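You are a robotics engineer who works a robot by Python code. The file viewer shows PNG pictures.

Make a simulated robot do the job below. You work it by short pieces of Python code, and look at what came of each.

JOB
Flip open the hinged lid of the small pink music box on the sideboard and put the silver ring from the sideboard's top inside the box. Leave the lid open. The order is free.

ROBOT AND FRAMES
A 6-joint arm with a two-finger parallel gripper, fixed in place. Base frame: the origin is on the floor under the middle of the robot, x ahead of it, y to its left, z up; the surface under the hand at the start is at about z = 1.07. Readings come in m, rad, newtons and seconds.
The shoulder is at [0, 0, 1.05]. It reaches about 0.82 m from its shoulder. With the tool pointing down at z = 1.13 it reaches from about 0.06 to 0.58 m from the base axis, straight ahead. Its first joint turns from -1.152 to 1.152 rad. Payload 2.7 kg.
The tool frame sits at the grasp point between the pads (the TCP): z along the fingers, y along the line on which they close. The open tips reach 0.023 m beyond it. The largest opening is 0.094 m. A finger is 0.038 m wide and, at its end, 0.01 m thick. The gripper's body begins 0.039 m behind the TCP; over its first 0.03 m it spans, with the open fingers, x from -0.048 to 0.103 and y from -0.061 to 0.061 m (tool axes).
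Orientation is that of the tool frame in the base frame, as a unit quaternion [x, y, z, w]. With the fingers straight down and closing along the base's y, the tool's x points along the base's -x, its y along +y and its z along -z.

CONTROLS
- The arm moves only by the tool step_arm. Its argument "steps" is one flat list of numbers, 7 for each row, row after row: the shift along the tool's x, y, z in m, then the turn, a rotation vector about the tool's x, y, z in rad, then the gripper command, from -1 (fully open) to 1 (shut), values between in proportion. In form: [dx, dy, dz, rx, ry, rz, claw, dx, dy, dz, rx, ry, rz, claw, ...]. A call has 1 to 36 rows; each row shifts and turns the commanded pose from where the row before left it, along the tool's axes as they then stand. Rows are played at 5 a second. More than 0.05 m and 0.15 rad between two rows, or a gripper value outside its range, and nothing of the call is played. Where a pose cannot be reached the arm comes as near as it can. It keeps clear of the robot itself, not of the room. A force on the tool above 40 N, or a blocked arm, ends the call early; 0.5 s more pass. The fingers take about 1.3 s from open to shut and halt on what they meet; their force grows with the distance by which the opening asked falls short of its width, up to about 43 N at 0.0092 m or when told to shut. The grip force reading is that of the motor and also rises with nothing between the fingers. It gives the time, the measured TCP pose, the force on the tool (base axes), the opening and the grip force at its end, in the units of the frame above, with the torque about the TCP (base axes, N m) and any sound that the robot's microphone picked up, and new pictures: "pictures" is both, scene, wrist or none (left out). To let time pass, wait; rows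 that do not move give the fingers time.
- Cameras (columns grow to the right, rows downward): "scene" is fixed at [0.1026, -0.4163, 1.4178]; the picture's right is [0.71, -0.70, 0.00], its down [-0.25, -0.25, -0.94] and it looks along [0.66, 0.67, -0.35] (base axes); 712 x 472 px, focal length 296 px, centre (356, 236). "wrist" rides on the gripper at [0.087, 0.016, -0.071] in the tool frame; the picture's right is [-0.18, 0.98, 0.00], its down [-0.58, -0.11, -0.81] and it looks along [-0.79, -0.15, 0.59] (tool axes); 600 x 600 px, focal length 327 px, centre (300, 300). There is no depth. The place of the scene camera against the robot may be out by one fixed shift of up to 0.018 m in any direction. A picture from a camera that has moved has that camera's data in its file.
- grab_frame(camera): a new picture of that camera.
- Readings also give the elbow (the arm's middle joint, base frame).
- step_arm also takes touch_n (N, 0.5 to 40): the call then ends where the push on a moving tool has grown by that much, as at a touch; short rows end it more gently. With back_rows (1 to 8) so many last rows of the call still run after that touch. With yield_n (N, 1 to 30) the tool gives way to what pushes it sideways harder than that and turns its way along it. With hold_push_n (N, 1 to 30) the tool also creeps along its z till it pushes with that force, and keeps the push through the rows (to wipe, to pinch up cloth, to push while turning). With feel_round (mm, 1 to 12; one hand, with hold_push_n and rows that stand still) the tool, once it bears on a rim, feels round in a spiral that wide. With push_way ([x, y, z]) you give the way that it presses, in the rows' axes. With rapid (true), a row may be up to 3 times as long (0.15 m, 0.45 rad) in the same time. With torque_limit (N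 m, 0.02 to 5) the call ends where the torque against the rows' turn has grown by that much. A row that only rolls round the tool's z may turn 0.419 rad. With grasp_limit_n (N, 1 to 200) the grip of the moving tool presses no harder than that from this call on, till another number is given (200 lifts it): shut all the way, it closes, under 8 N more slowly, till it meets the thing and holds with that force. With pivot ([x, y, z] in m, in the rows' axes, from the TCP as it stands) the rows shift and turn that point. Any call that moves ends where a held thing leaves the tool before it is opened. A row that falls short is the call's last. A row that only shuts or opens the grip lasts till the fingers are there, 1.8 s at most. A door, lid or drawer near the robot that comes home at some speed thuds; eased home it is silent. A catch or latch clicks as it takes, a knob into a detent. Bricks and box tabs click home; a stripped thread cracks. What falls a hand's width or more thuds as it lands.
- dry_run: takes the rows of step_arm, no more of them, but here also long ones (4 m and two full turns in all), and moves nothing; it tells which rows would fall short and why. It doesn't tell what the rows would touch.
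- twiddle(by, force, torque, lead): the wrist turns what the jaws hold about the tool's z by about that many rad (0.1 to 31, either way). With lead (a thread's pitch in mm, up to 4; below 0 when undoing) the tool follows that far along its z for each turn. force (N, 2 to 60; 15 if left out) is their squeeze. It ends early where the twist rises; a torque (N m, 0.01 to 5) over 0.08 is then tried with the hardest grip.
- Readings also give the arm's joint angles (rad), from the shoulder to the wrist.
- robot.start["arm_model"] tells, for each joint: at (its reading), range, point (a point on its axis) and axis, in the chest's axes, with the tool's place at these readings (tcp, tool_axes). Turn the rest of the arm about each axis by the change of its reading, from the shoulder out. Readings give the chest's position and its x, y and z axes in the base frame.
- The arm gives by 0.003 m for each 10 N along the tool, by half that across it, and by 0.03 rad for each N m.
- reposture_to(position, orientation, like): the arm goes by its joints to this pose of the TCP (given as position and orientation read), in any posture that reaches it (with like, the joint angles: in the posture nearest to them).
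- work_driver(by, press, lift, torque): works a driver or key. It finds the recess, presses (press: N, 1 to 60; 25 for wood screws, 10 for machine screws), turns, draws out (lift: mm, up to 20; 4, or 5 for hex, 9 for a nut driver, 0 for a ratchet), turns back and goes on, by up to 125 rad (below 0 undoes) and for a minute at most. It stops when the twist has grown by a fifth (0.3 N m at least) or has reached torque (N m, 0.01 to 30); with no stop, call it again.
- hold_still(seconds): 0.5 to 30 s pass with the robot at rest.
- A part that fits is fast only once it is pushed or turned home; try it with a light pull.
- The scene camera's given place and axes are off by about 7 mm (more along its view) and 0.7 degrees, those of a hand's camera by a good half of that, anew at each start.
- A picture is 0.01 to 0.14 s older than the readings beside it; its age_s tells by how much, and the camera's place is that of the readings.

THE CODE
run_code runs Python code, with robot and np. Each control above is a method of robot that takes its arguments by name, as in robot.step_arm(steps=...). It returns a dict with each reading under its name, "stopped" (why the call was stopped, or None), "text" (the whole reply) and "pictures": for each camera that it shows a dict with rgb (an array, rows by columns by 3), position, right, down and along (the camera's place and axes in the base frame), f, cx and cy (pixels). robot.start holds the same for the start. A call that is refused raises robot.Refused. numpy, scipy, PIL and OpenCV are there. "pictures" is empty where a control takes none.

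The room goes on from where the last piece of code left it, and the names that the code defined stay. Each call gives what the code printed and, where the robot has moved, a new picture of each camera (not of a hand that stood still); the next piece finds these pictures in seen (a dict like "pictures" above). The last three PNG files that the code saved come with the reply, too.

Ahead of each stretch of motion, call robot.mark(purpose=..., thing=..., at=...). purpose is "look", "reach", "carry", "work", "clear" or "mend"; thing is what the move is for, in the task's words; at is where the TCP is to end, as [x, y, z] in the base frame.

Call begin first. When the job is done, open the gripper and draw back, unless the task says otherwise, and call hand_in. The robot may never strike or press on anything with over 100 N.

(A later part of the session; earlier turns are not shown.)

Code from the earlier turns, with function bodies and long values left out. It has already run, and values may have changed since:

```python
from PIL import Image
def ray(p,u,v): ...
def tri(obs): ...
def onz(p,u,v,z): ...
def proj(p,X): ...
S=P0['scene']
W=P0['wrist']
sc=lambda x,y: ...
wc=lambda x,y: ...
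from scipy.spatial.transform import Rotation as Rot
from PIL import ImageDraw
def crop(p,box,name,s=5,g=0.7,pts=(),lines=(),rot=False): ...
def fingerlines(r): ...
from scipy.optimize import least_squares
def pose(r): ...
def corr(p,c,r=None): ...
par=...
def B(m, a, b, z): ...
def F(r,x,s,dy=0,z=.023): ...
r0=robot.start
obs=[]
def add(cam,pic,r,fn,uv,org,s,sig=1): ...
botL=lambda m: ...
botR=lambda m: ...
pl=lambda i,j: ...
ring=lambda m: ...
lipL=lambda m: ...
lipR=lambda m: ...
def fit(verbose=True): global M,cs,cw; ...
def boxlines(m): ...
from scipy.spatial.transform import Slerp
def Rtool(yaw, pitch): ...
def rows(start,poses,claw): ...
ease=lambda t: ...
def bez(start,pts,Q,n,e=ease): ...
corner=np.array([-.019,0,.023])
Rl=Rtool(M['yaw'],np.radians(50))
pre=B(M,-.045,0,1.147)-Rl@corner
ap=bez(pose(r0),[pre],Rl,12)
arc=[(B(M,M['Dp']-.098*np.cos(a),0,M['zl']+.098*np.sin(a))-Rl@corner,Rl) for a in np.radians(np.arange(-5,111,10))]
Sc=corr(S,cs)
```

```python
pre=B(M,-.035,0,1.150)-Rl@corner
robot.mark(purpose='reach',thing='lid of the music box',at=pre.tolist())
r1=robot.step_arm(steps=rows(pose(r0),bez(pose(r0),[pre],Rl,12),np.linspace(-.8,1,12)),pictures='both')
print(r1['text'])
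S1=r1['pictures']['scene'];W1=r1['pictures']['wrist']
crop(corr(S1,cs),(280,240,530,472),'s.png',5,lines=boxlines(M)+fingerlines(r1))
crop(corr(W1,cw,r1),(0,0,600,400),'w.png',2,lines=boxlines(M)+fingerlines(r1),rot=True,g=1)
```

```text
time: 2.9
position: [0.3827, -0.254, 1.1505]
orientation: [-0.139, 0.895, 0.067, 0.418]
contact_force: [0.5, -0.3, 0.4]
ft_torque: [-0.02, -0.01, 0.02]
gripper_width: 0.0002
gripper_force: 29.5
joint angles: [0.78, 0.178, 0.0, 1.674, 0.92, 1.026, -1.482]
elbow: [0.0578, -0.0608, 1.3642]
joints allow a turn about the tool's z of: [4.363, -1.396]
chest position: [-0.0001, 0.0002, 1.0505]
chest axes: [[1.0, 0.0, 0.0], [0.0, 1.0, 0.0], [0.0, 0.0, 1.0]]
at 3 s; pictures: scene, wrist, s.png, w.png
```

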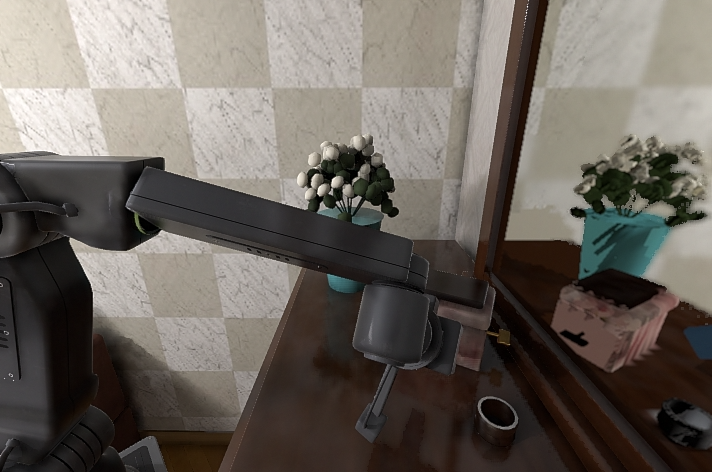

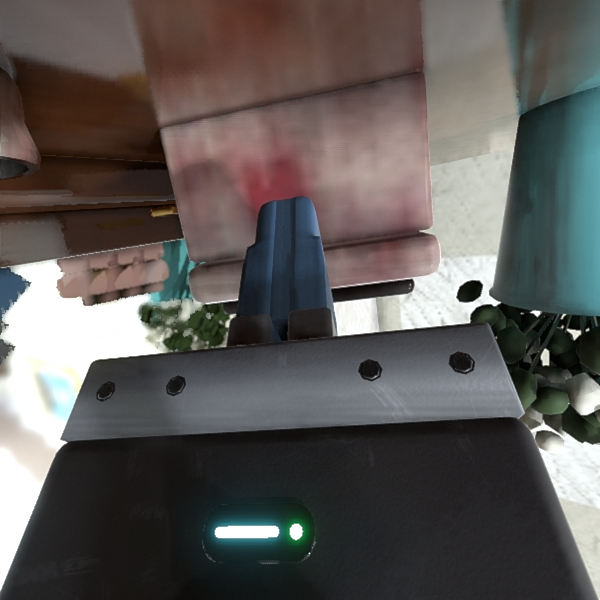

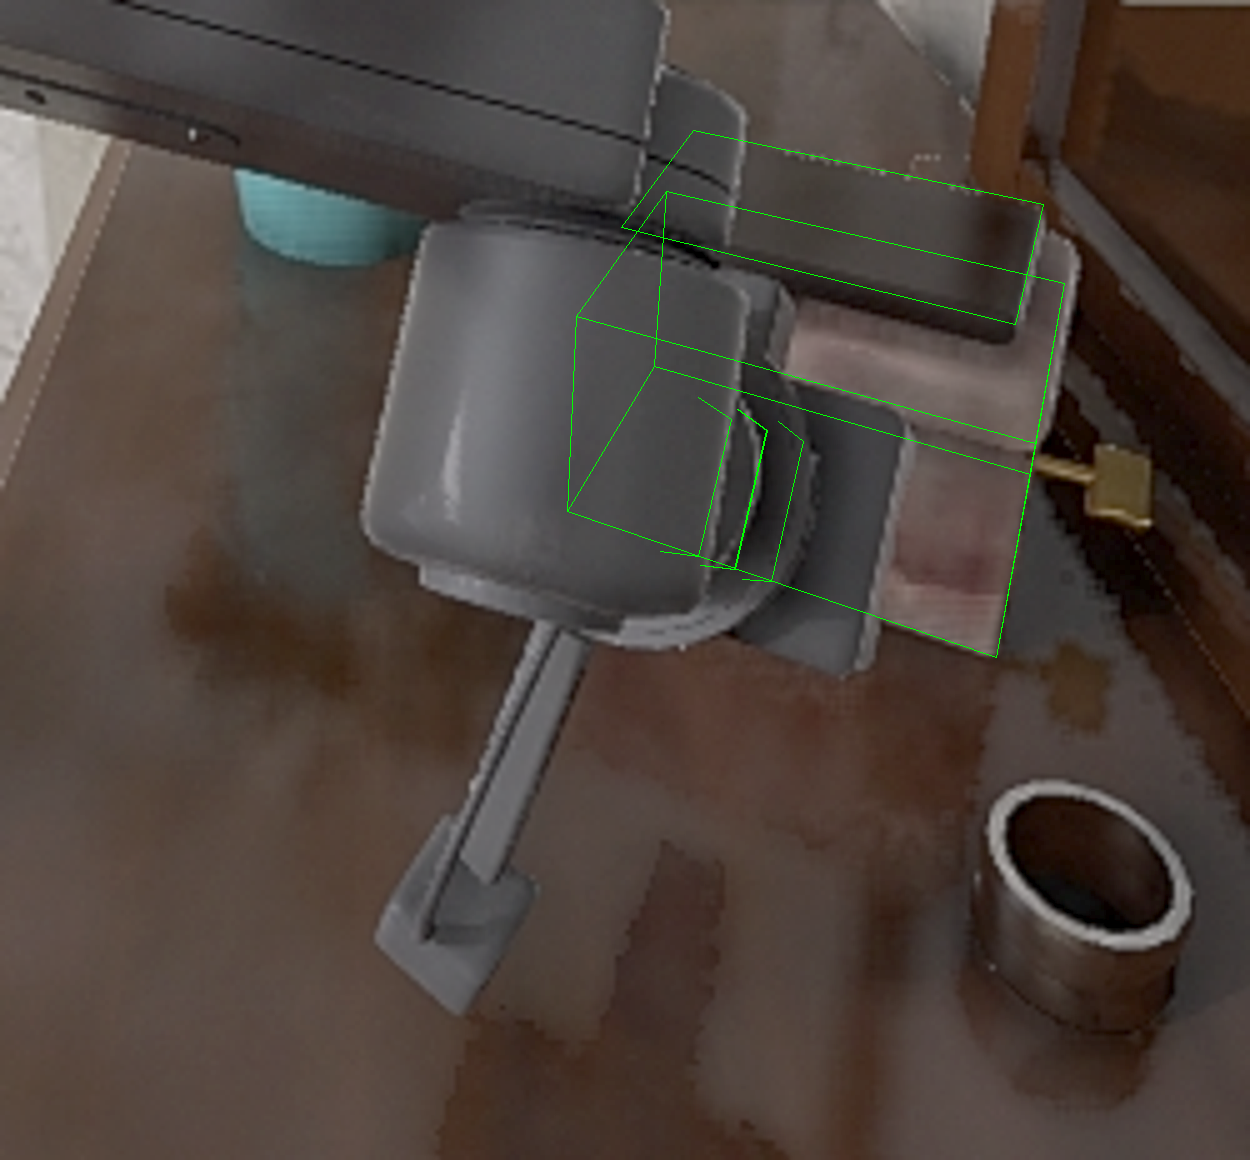

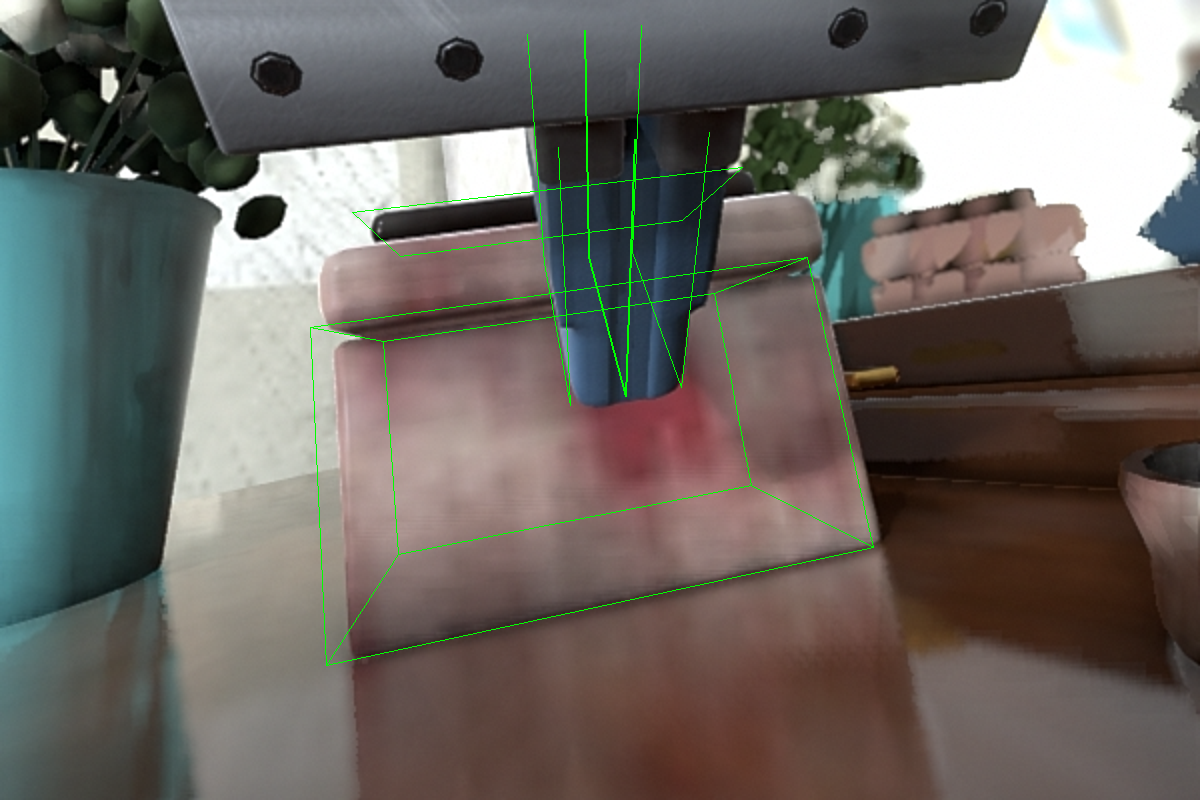

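```python
crop(W1,(360,55,460,310),'a.png',6,g=.8)
crop(W1,(140,110,260,325),'b.png',6,g=.7)
crop(W1,(0,50,330,260),'c.png',4,g=.7)
print({a:b for a,b in W1.items() if a!='rgb'})
```

```text
{'position': array([ 0.2721, -0.2721,  1.1291]), 'right': array([-0.1854,  0.9718,  0.1456]), 'down': array([-0.1992, -0.1822,  0.9629]), 'along': array([0.9623, 0.1495, 0.2274]), 'f': 326.8, 'cx': 300.0, 'cy': 300.0, 'age_s': 0.04}
at 3 s; pictures: a.png, b.png, c.png
```

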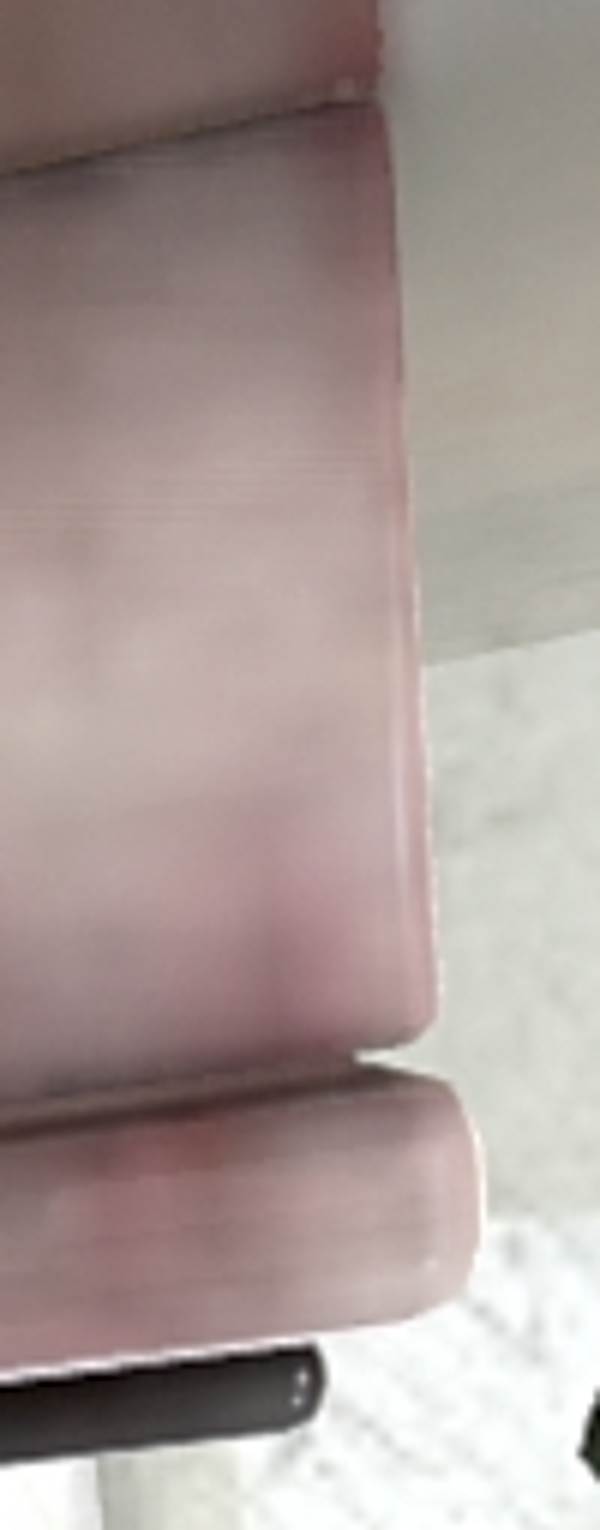

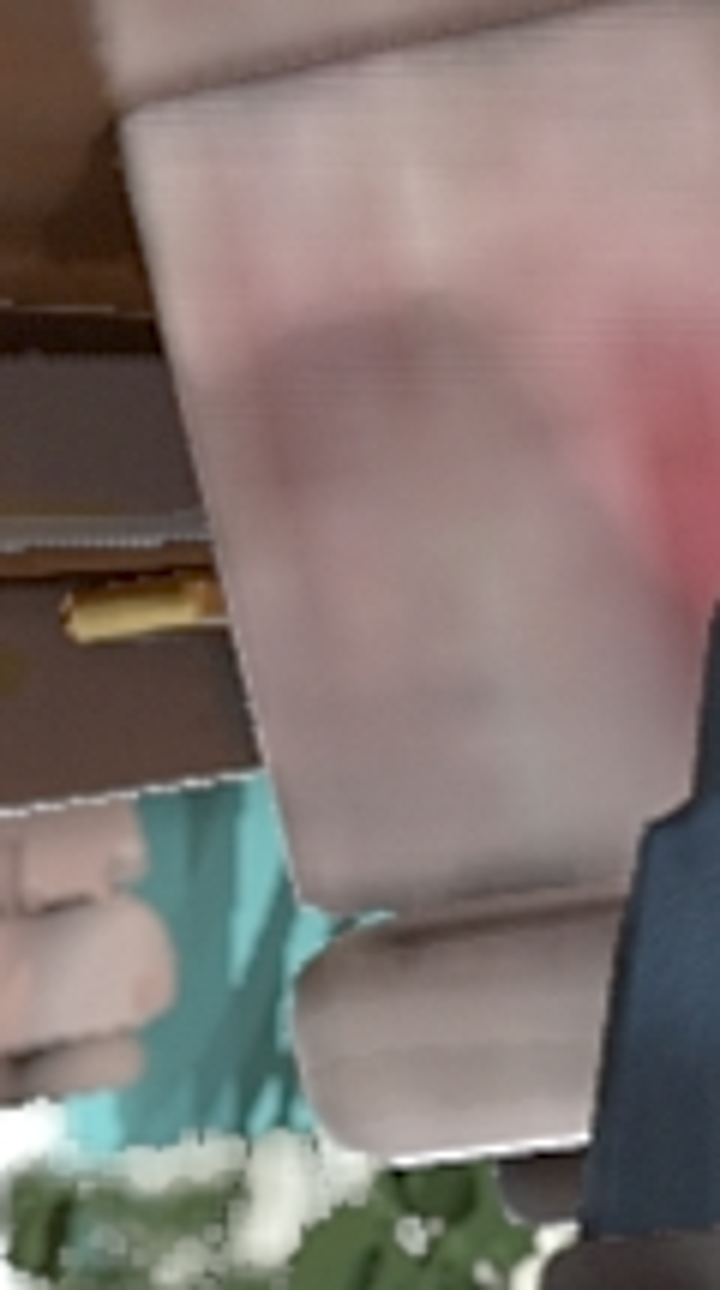

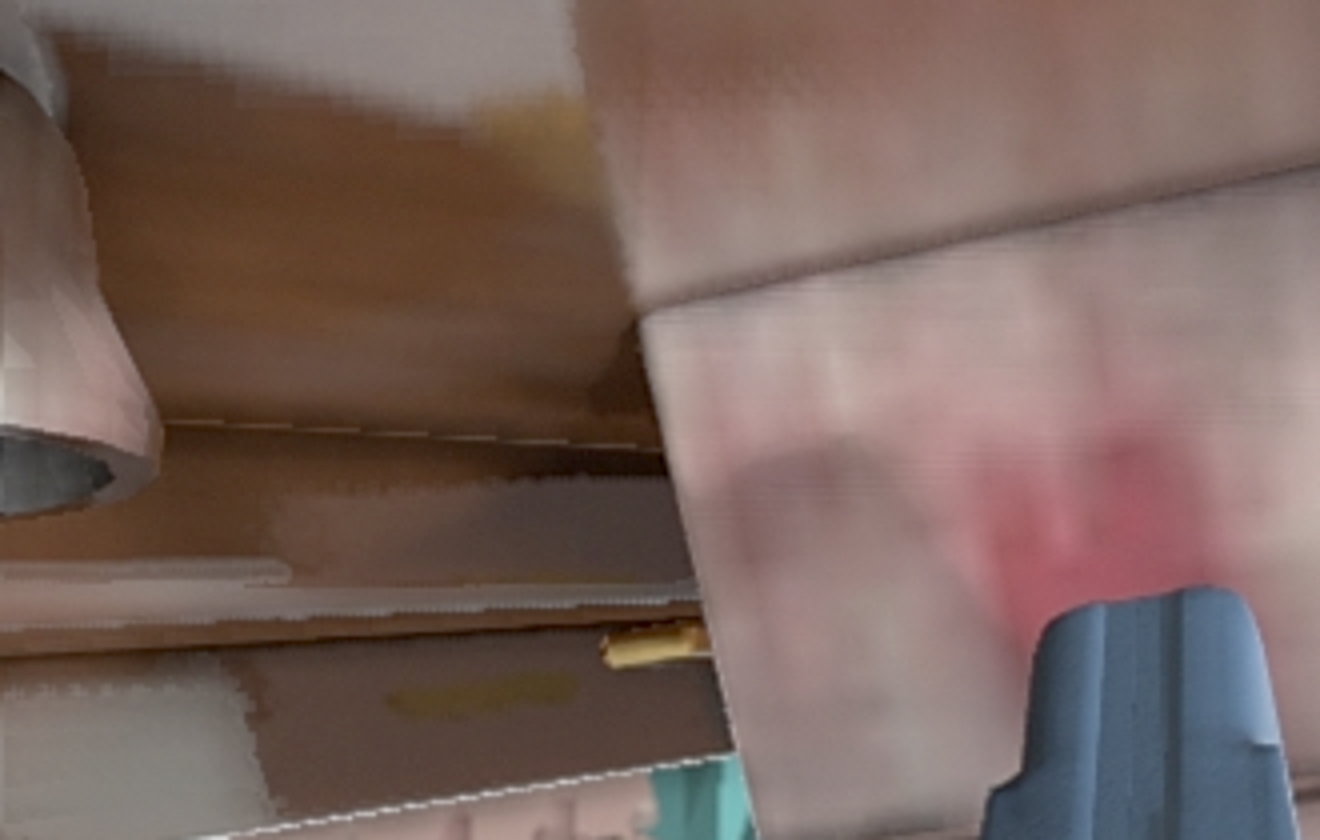

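```python
par['zr']=1.143
topL=lambda m:B(m,0,m['Wd']/2,m['zr']);topR=lambda m:B(m,0,-m['Wd']/2,m['zr'])
for fn,uv,sg in[(botL,(388,92),.8),(topL,(442,1042),.8),(pl(-1,1),(330,1425),1.5)]: add('w',W1,r1,fn,uv,(360,55),6,sg)
for fn,uv,sg in[(botR,(118,118),.8),(topR,(303,918),.8),(pl(-1,-1),(508,1228),1.5)]: add('w',W1,r1,fn,uv,(140,110),6,sg)
add('w',W1,r1,lambda m:F(r1,.019,1),(1140,596),(0,50),4,1.5)
fit()
def toB(m,X):
    c,s=np.cos(m['yaw']),np.sin(m['yaw']);d=np.array(X)-[m['bx'],m['by'],0]
    return np.array([d[0]*c+d[1]*s,-d[0]*s+d[1]*c,d[2]])
def line_az(p,u,v):
    o,d=ray(p,u,v);a=toB(M,o);b=toB(M,o+d)-a
    return [(a+b*(x-a[0])/b[0]) for x in(-.015,-.01,-.005,0)]
Sc=corr(S,cs);Wc=corr(W,cw,r0);W1c=corr(W1,cw,r1)
print('scene lower sil',line_az(Sc,380+600/9,255+582/9))
print('w0 lower sil',line_az(Wc,400-700/9,345-692/9))
print('w1 upper sil',line_az(W1c,360+200/6,55+1352/6))
print('w1 lower edge',line_az(W1c,360+200/6,55+1112/6))
print('w1 wall top',line_az(W1c,360+200/6,55+1075/6))
print('w1 lid side L',line_az(W1c,360+484/6,55+1200/6),'R',line_az(W1c,140+297/6,110+1040/6))
print('scene lid side L',line_az(Sc,380+118/9,255+400/9))
print('w0 lid side R',line_az(Wc,400-1172/9,345-460/9))
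print('corner',toB(M,pose(r1)[0]+pose(r1)[1]@corner))
crop(W1c,(100,30,480,340),'w.png',3,lines=boxlines(M),rot=True,g=1)
crop(Sc,(380,255,520,380),'s.png',8,lines=boxlines(M))
crop(Wc,(260,205,400,345),'w0.png',8,lines=boxlines(M),rot=True)
```

```text
cs [-0.0117 -0.0022 -0.0022 -0.0015 -0.0045 -0.0003] cw [ 0.0033  0.0033 -0.0029  0.002  -0.0099  0.0098]
{'bx': (0.4475, 0.0013), 'by': (-0.2365, 0.0006), 'yaw': (0.3106, 0.0055), 'Wd': (0.1372, 0.0008), 'Dp': (0.0939, 0.0019), 'z0': (1.0702, 0.0005), 'zl': (1.1468, 0.0027), 'zt': (1.1789, 0.0006), 'pw': (0.1169, 0.0008), 'pd': (0.0777, 0.0015), 'ov': (0.0045, 0.0034), 'rx': (0.3924, 0.002), 'ry': (-0.3545, 0.0008), 'rz': (1.0975, 0.0017), 'zr': (1.1434, 0.0005)}
[[-0.8, 0.1], [0.8, -0.3], [-0.7, -0.0], [0.1, -0.2], [0.2, -0.7], [0.3, -0.8], [-0.9, -0.7], [-0.8, -0.7], [0.2, -0.2], [-0.6, -0.9], [-0.9, 1.2], [-0.4, 2.7], [-0.1, -0.3], [0.7, -0.6], [0.3, 0.2], [1.3, 0.3], [0.5, -0.6], [-1.0, 0.0], [0.6, 0.2], [-0.7, 2.5], [-0.2, 2.0], [-0.1, -1.3], [0.4, -0.1], [-0.0, -0.9], [-0.4, 0.3], [0.4, -0.1], [0.6, 0.3], [0.3, -0.6], [0.2, -0.1], [-0.5, -0.7], [0.4, 0.6], [-0.2, -0.1], [0.5, 1.2]]
scene lower sil [array([-0.015 , -0.0146,  1.1539]), array([-0.01  , -0.014 ,  1.1505]), array([-0.005 , -0.0133,  1.1471]), array([-0.    , -0.0126,  1.1436])]
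w0 lower sil [array([-0.015 ,  0.0149,  1.1553]), array([-0.01  ,  0.0127,  1.1505]), array([-0.005 ,  0.0105,  1.1458]), array([0.    , 0.0083, 1.141 ])]
w1 upper sil [array([-0.015 ,  0.0439,  1.1652]), array([-0.01  ,  0.0446,  1.1663]), array([-0.005 ,  0.0452,  1.1674]), array([0.    , 0.0458, 1.1685])]
w1 lower edge [array([-0.015 ,  0.0456,  1.1452]), array([-0.01  ,  0.0463,  1.1457]), array([-0.005 ,  0.047 ,  1.1462]), array([0.    , 0.0476, 1.1467])]
w1 wall top [array([-0.015 ,  0.0459,  1.1422]), array([-0.01  ,  0.0465,  1.1427]), array([-0.005 ,  0.0472,  1.1431]), array([0.    , 0.0479, 1.1435])]
w1 lid side L [array([-0.015 ,  0.0673,  1.1555]), array([-0.01  ,  0.0686,  1.1563]), array([-0.005 ,  0.0699,  1.1571]), array([0.    , 0.0712, 1.1579])] R [array([-0.015 , -0.0645,  1.1528]), array([-0.01  , -0.0671,  1.1535]), array([-0.005 , -0.0697,  1.1543]), array([ 0.    , -0.0724,  1.155 ])]
scene lid side L [array([-0.015 ,  0.0682,  1.1631]), array([-0.01  ,  0.0699,  1.1598]), array([-0.005 ,  0.0717,  1.1565]), array([0.    , 0.0734, 1.1532])]
w0 lid side R [array([-0.015 , -0.0647,  1.1681]), array([-0.01  , -0.0682,  1.1635]), array([-0.005 , -0.0718,  1.159 ]), array([ 0.    , -0.0754,  1.1544])]
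corner [-0.0372  0.0032  1.1503]
at 3 s; pictures: w.png, s.png, w0.png
```

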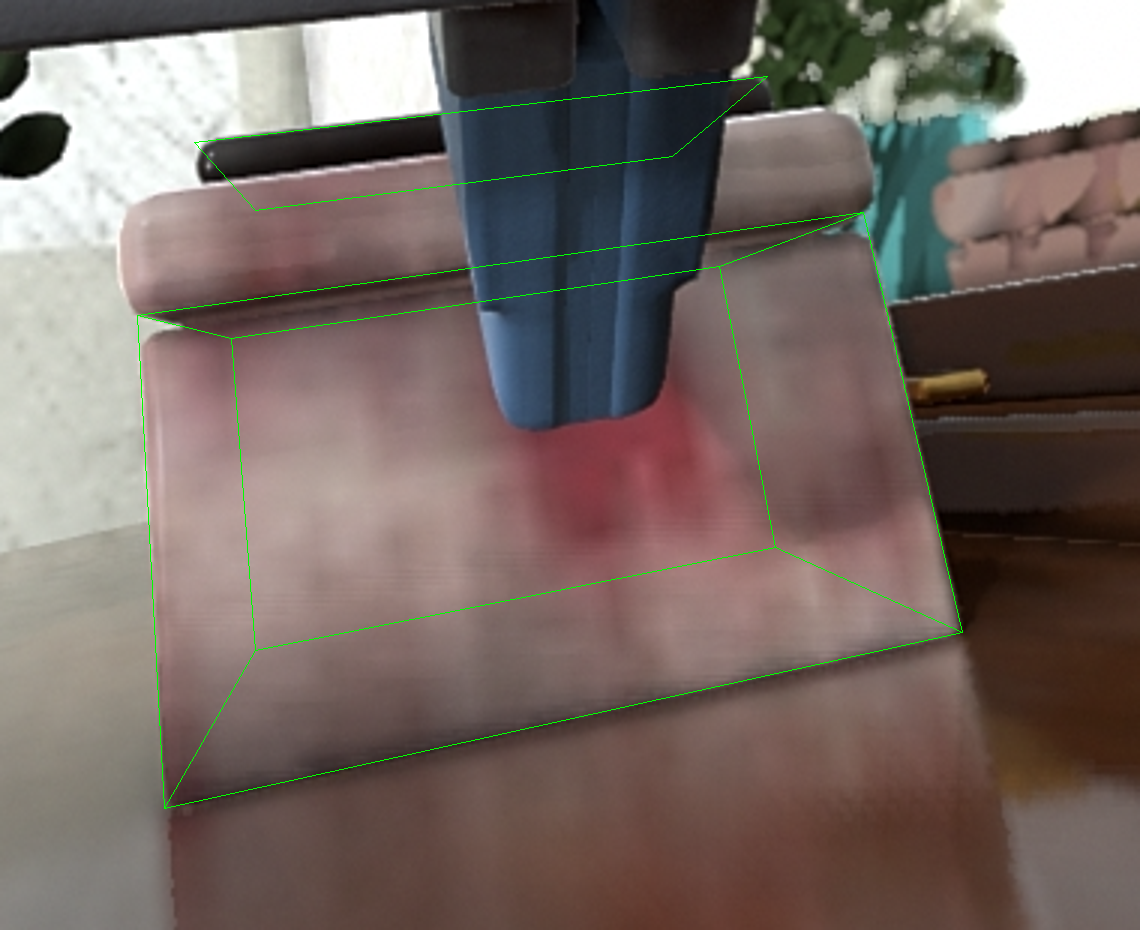

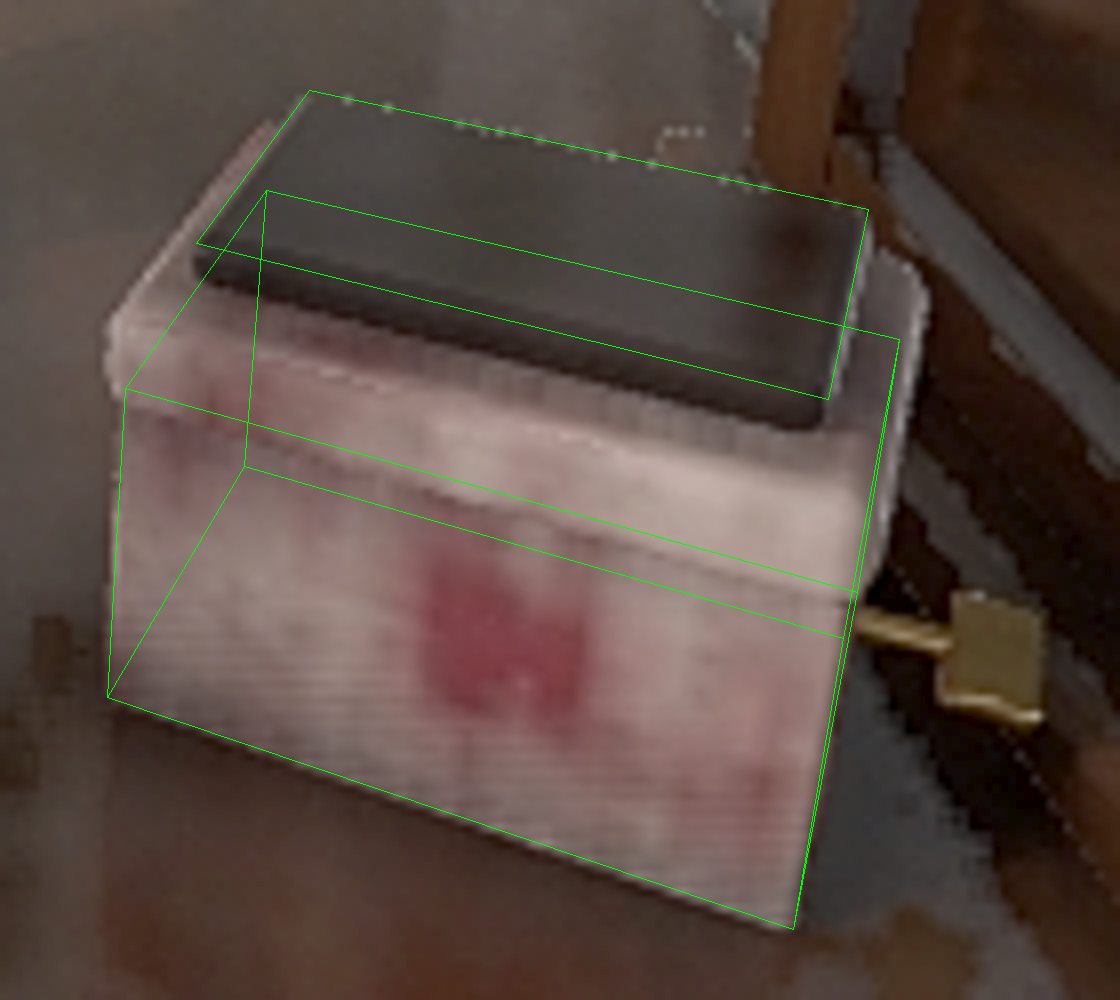

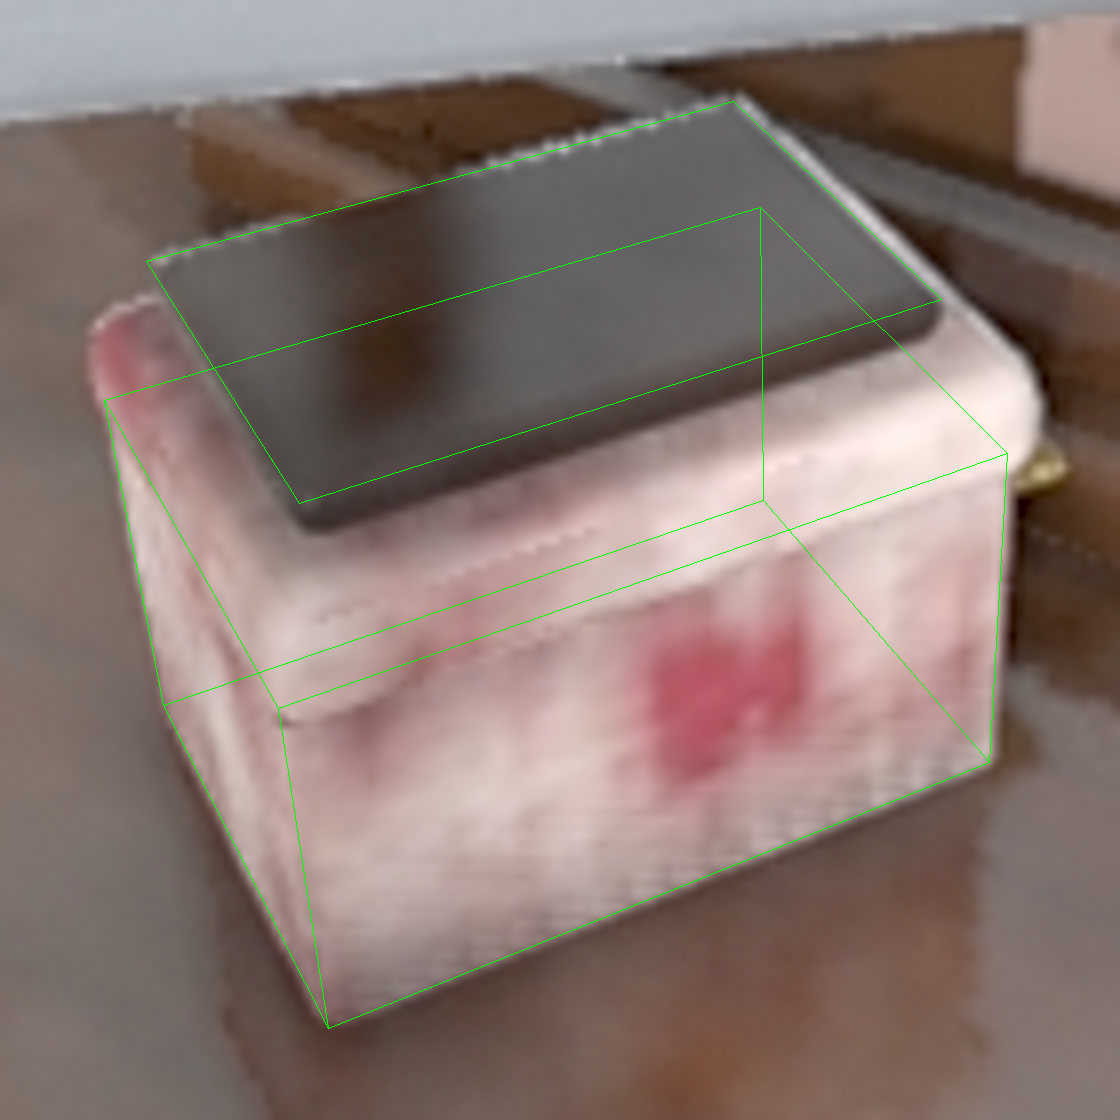

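```python
Rl=Rtool(M['yaw'],np.radians(50))
HA,HZ=.096,1.1445
def arcpose(deg,rad,R=None):
    R=Rl if R is None else R
    a=np.radians(deg);return (B(M,HA-rad*np.cos(a),0,HZ+rad*np.sin(a))-R@corner,R)
under=B(M,-.001,0,1.134)-Rl@corner
robot.mark(purpose='reach',thing='lid of the music box',at=under.tolist())
r2=robot.step_arm(steps=rows(pose(r1),bez(pose(r1),[B(M,-.02,0,1.134)-Rl@corner,under],Rl,8,e=lambda t:t),1),touch_n=2.5,pictures='wrist')
print(r2['text']);print('corner',toB(M,pose(r2)[0]+pose(r2)[1]@corner))
if not r2['stopped']:
    ps=[arcpose(d,r) for d,r in[(-3,.097),(1,.097),(5,.0965),(10,.096),(16,.0955),(23,.095),(30,.094)]]
    robot.mark(purpose='work',thing='lid of the music box',at=ps[-1][0].tolist())
    r3=robot.step_arm(steps=rows(pose(r2),ps,1),touch_n=6,pictures='both')
    print(r3['text']);print('corner',toB(M,pose(r3)[0]+pose(r3)[1]@corner))
    crop(corr(r3['pictures']['wrist'],cw,r3),(0,0,600,400),'w.png',2,lines=boxlines(M),rot=True,g=.8)
crop(corr(r2['pictures']['wrist'],cw,r2),(0,0,600,400),'w0.png',2,lines=boxlines(M),rot=True,g=.8)
```

```text
time: 5.0
position: [0.4168, -0.244, 1.1343]
orientation: [-0.138, 0.896, 0.067, 0.417]
contact_force: [-3.0, -0.9, 0.7]
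ft_torque: [0.05, -0.02, -0.04]
gripper_width: 0.0002
gripper_force: 29.3
joint angles: [0.703, 0.246, 0.0, 1.635, 0.927, 0.949, -1.457]
elbow: [0.0802, -0.0674, 1.3544]
joints allow a turn about the tool's z of: [4.363, -1.396]
chest position: [-0.0002, 0.0002, 1.0505]
chest axes: [[1.0, 0.0, 0.0001], [0.0, 1.0, 0.0], [-0.0001, 0.0, 1.0]]
corner [-0.0017  0.0022  1.134 ]
time: 7.9
position: [0.433, -0.2424, 1.1936]
orientation: [-0.144, 0.894, 0.066, 0.42]
contact_force: [0.4, -0.4, -0.5]
ft_torque: [-0.01, 0.01, -0.01]
gripper_width: 0.0002
gripper_force: 28.3
joint angles: [0.667, 0.23, 0.0, 1.48, 0.84, 1.031, -1.285]
elbow: [0.0784, -0.0623, 1.3548]
joints allow a turn about the tool's z of: [4.189, -1.745]
chest position: [-0.0001, 0.0002, 1.0505]
chest axes: [[1.0, 0.0, 0.0], [0.0, 1.0, 0.0], [0.0, 0.0, 1.0]]
corner [ 0.0142 -0.0009  1.1935]
at 8 s; pictures: scene, wrist, w.png, w0.png
```

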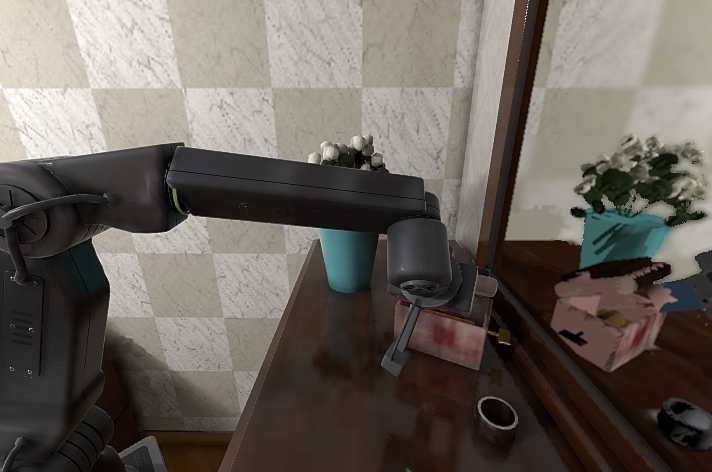

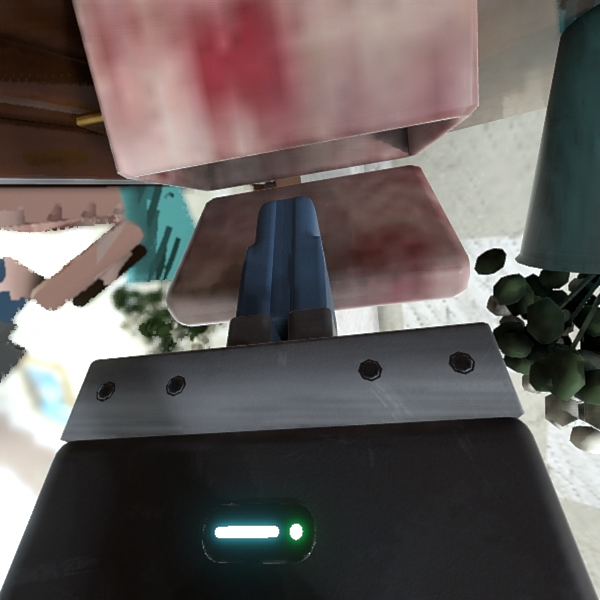

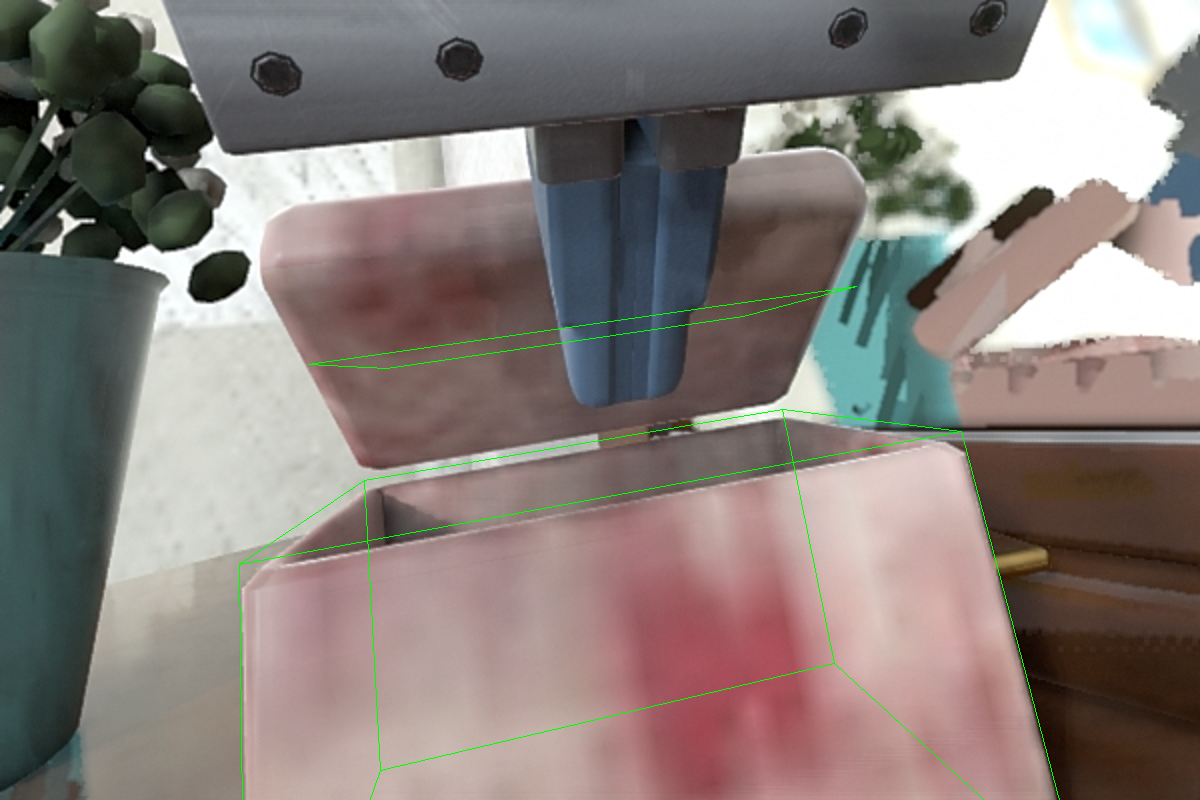

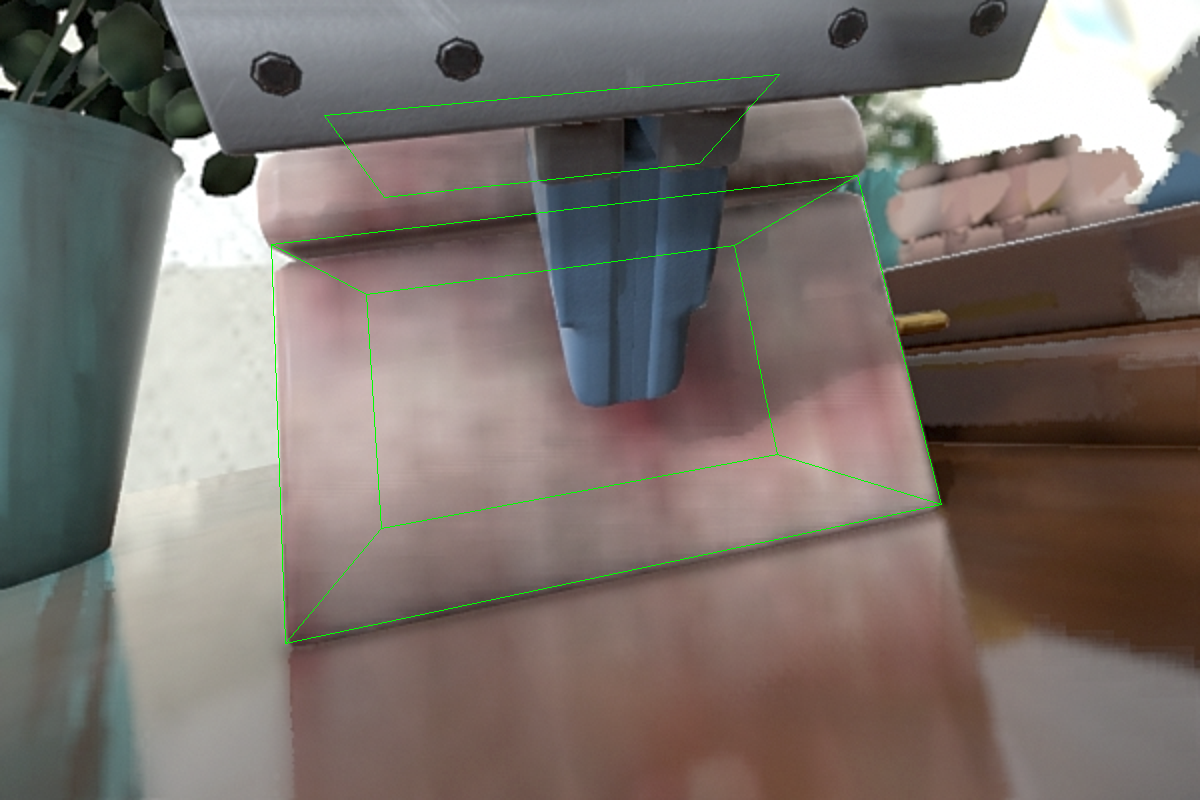

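```python
ps=[arcpose(d,r) for d,r in zip(np.linspace(36,102,12),np.linspace(.0935,.088,12))]
robot.mark(purpose='work',thing='lid of the music box',at=ps[-1][0].tolist())
r4=robot.step_arm(steps=rows(pose(r3),ps,1),touch_n=2.5,pictures='both')
print(r4['text']);print('corner',toB(M,pose(r4)[0]+pose(r4)[1]@corner))
crop(corr(r4['pictures']['wrist'],cw,r4),(0,0,600,400),'w.png',2,lines=boxlines(M),rot=True,g=.8)
crop(corr(r4['pictures']['scene'],cs),(370,180,712,400),'s.png',4,lines=boxlines(M))
```

```text
time: 12.8
position: [0.5292, -0.2099, 1.2299]
orientation: [-0.14, 0.896, 0.061, 0.416]
contact_force: [-2.2, -0.2, 1.3]
ft_torque: [0.04, -0.03, 0.0]
gripper_width: 0.0002
gripper_force: 29.0
joint angles: [0.473, 0.407, 0.0, 1.133, 0.679, 1.018, -0.974]
elbow: [0.1372, -0.0693, 1.3346]
joints allow a turn about the tool's z of: [3.84, -1.92]
chest position: [-0.0002, 0.0002, 1.0505]
chest axes: [[1.0, 0.0, 0.0001], [0.0, 1.0, 0.0], [-0.0001, 0.0, 1.0]]
corner [0.1157 0.0003 1.2295]
at 13 s; pictures: scene, wrist, w.png, s.png
```

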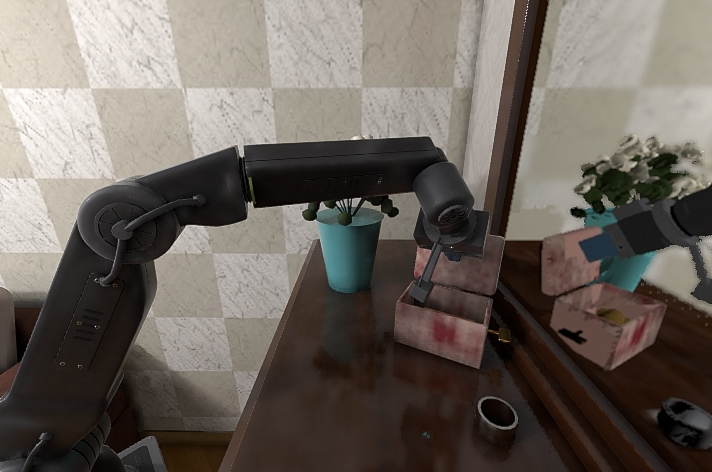

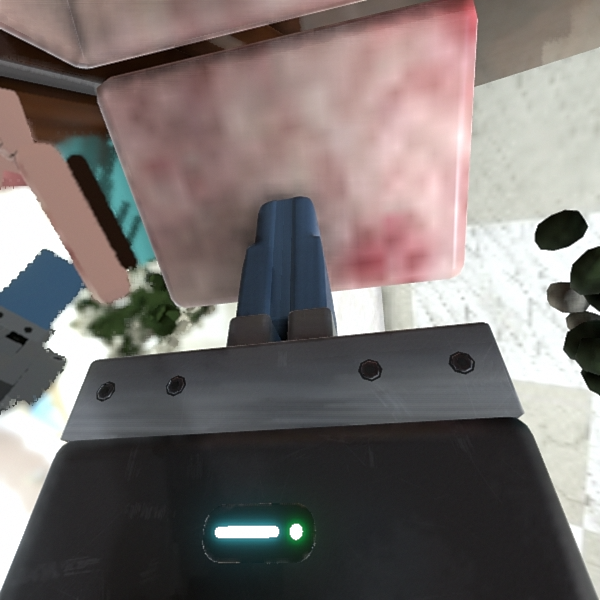

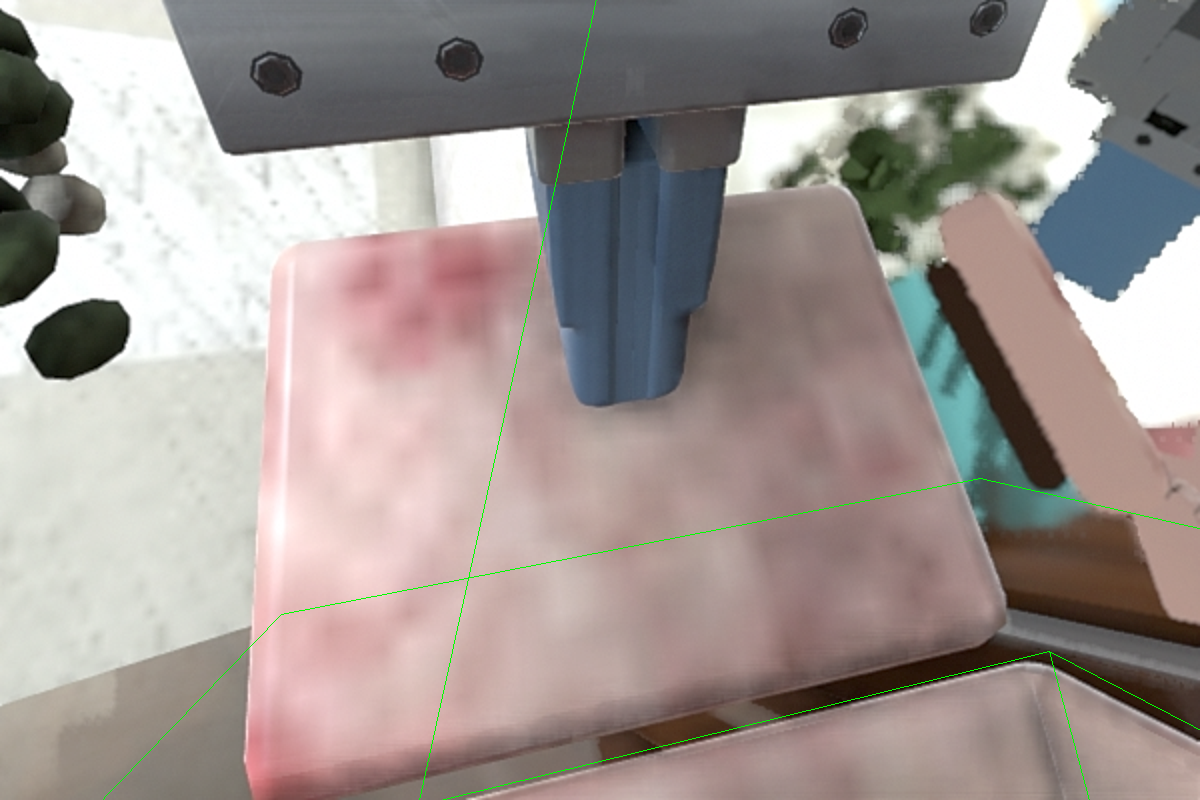

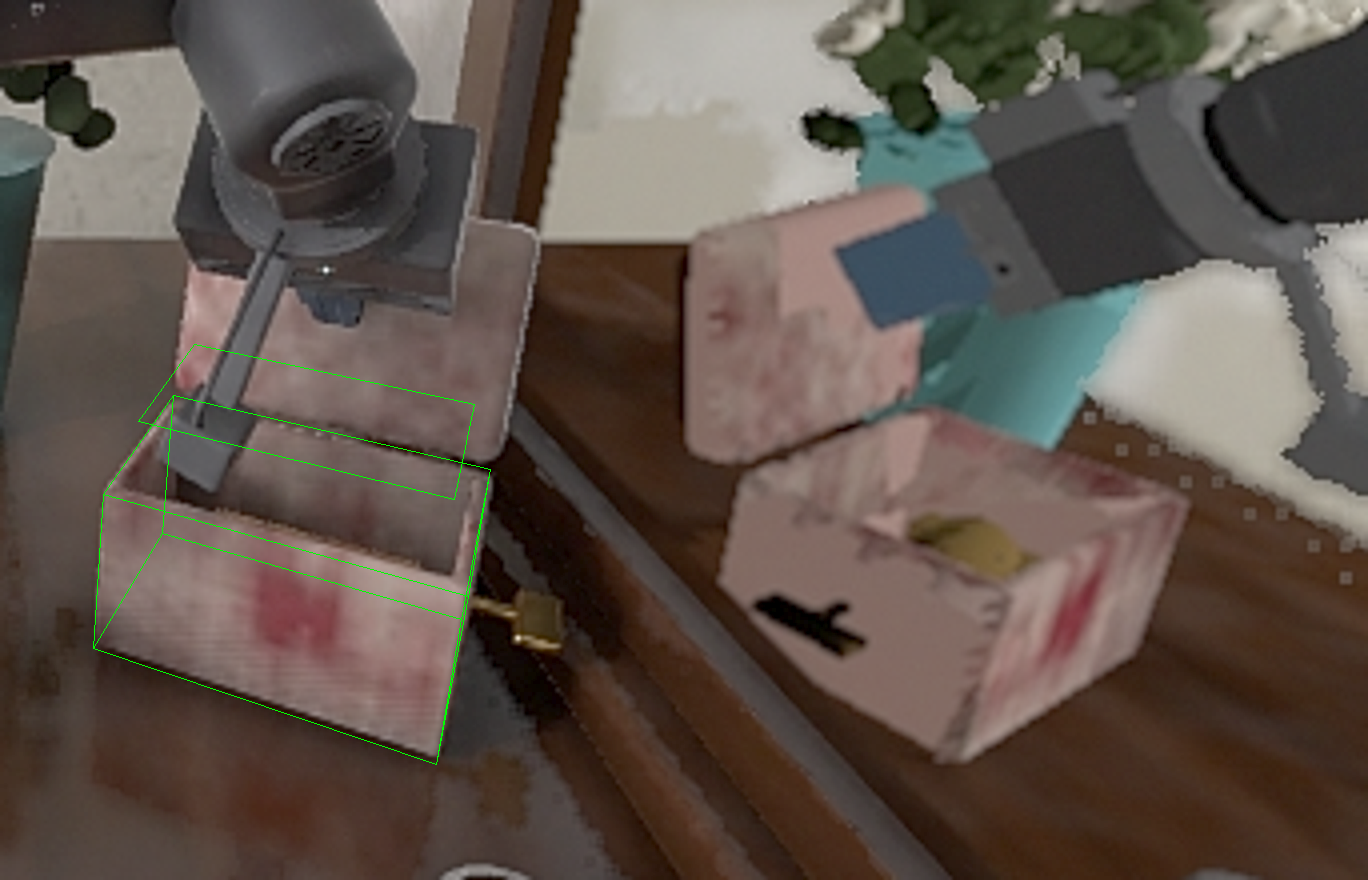

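```python
n=np.array([.702,-.712,0])
for uv in[(165/4,50+422/4),(660/4,50+448/4)]:
    X=onz(W1c,*uv,1.07);print(X,n@X)
print('ring',ring(M),n@ring(M),toB(M,ring(M)))
for X,uv in[(botR(M),(540+560/8,255+943/8))]:
    Y=onz(Sc,*uv,M['z0']);print('mirror',n@(X+Y)/2)
def circ(c,r,k=32):
    P=[np.array(c)+r*np.array([np.cos(t),np.sin(t),0]) for t in np.linspace(0,2*np.pi,k+1)];return list(zip(P[:-1],P[1:]))
ringl=lambda m,r=.0225:circ(ring(m),r)+circ([m['rx'],m['ry'],m['z0']],r)
t=np.array([.712,.702,0])
ml=[(n*d+t*-.05+[0,0,1.07],n*d+t*.2+[0,0,1.07]) for d in(.58,.60,.62)]
crop(Sc,(440,320,640,472),'s.png',6,lines=ringl(M)+ml,g=.55)
crop(Wc,(160,170,300,340),'w.png',6,lines=ringl(M)+ml,rot=True,g=.6)
mid=(B(M,.02,-.02,1.235),Rtool(.2,0))
ps=bez(pose(r4),[B(M,.04,0,1.24),mid[0]],mid[1],10)
print(robot.dry_run(steps=rows(pose(r4),ps+[(ring(M)+[0,0,.05],Rtool(0,0)),(ring(M),Rtool(0,0)),(B(M,.045,0,1.2),Rtool(.31,0)),(B(M,.045,0,1.11),Rtool(.31,0))],0))['text'])
```

```text
[ 0.4927 -0.3734  1.07  ] 0.6117763794036489
[ 0.5494 -0.316   1.07  ] 0.610683660765737
ring [ 0.3924 -0.3545  1.0975] 0.527852535080693 [-0.0886 -0.0955  1.0975]
mirror 0.6415855850921964
every row is in reach
at 13 s; pictures: scene, wrist, s.png, w.png
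```

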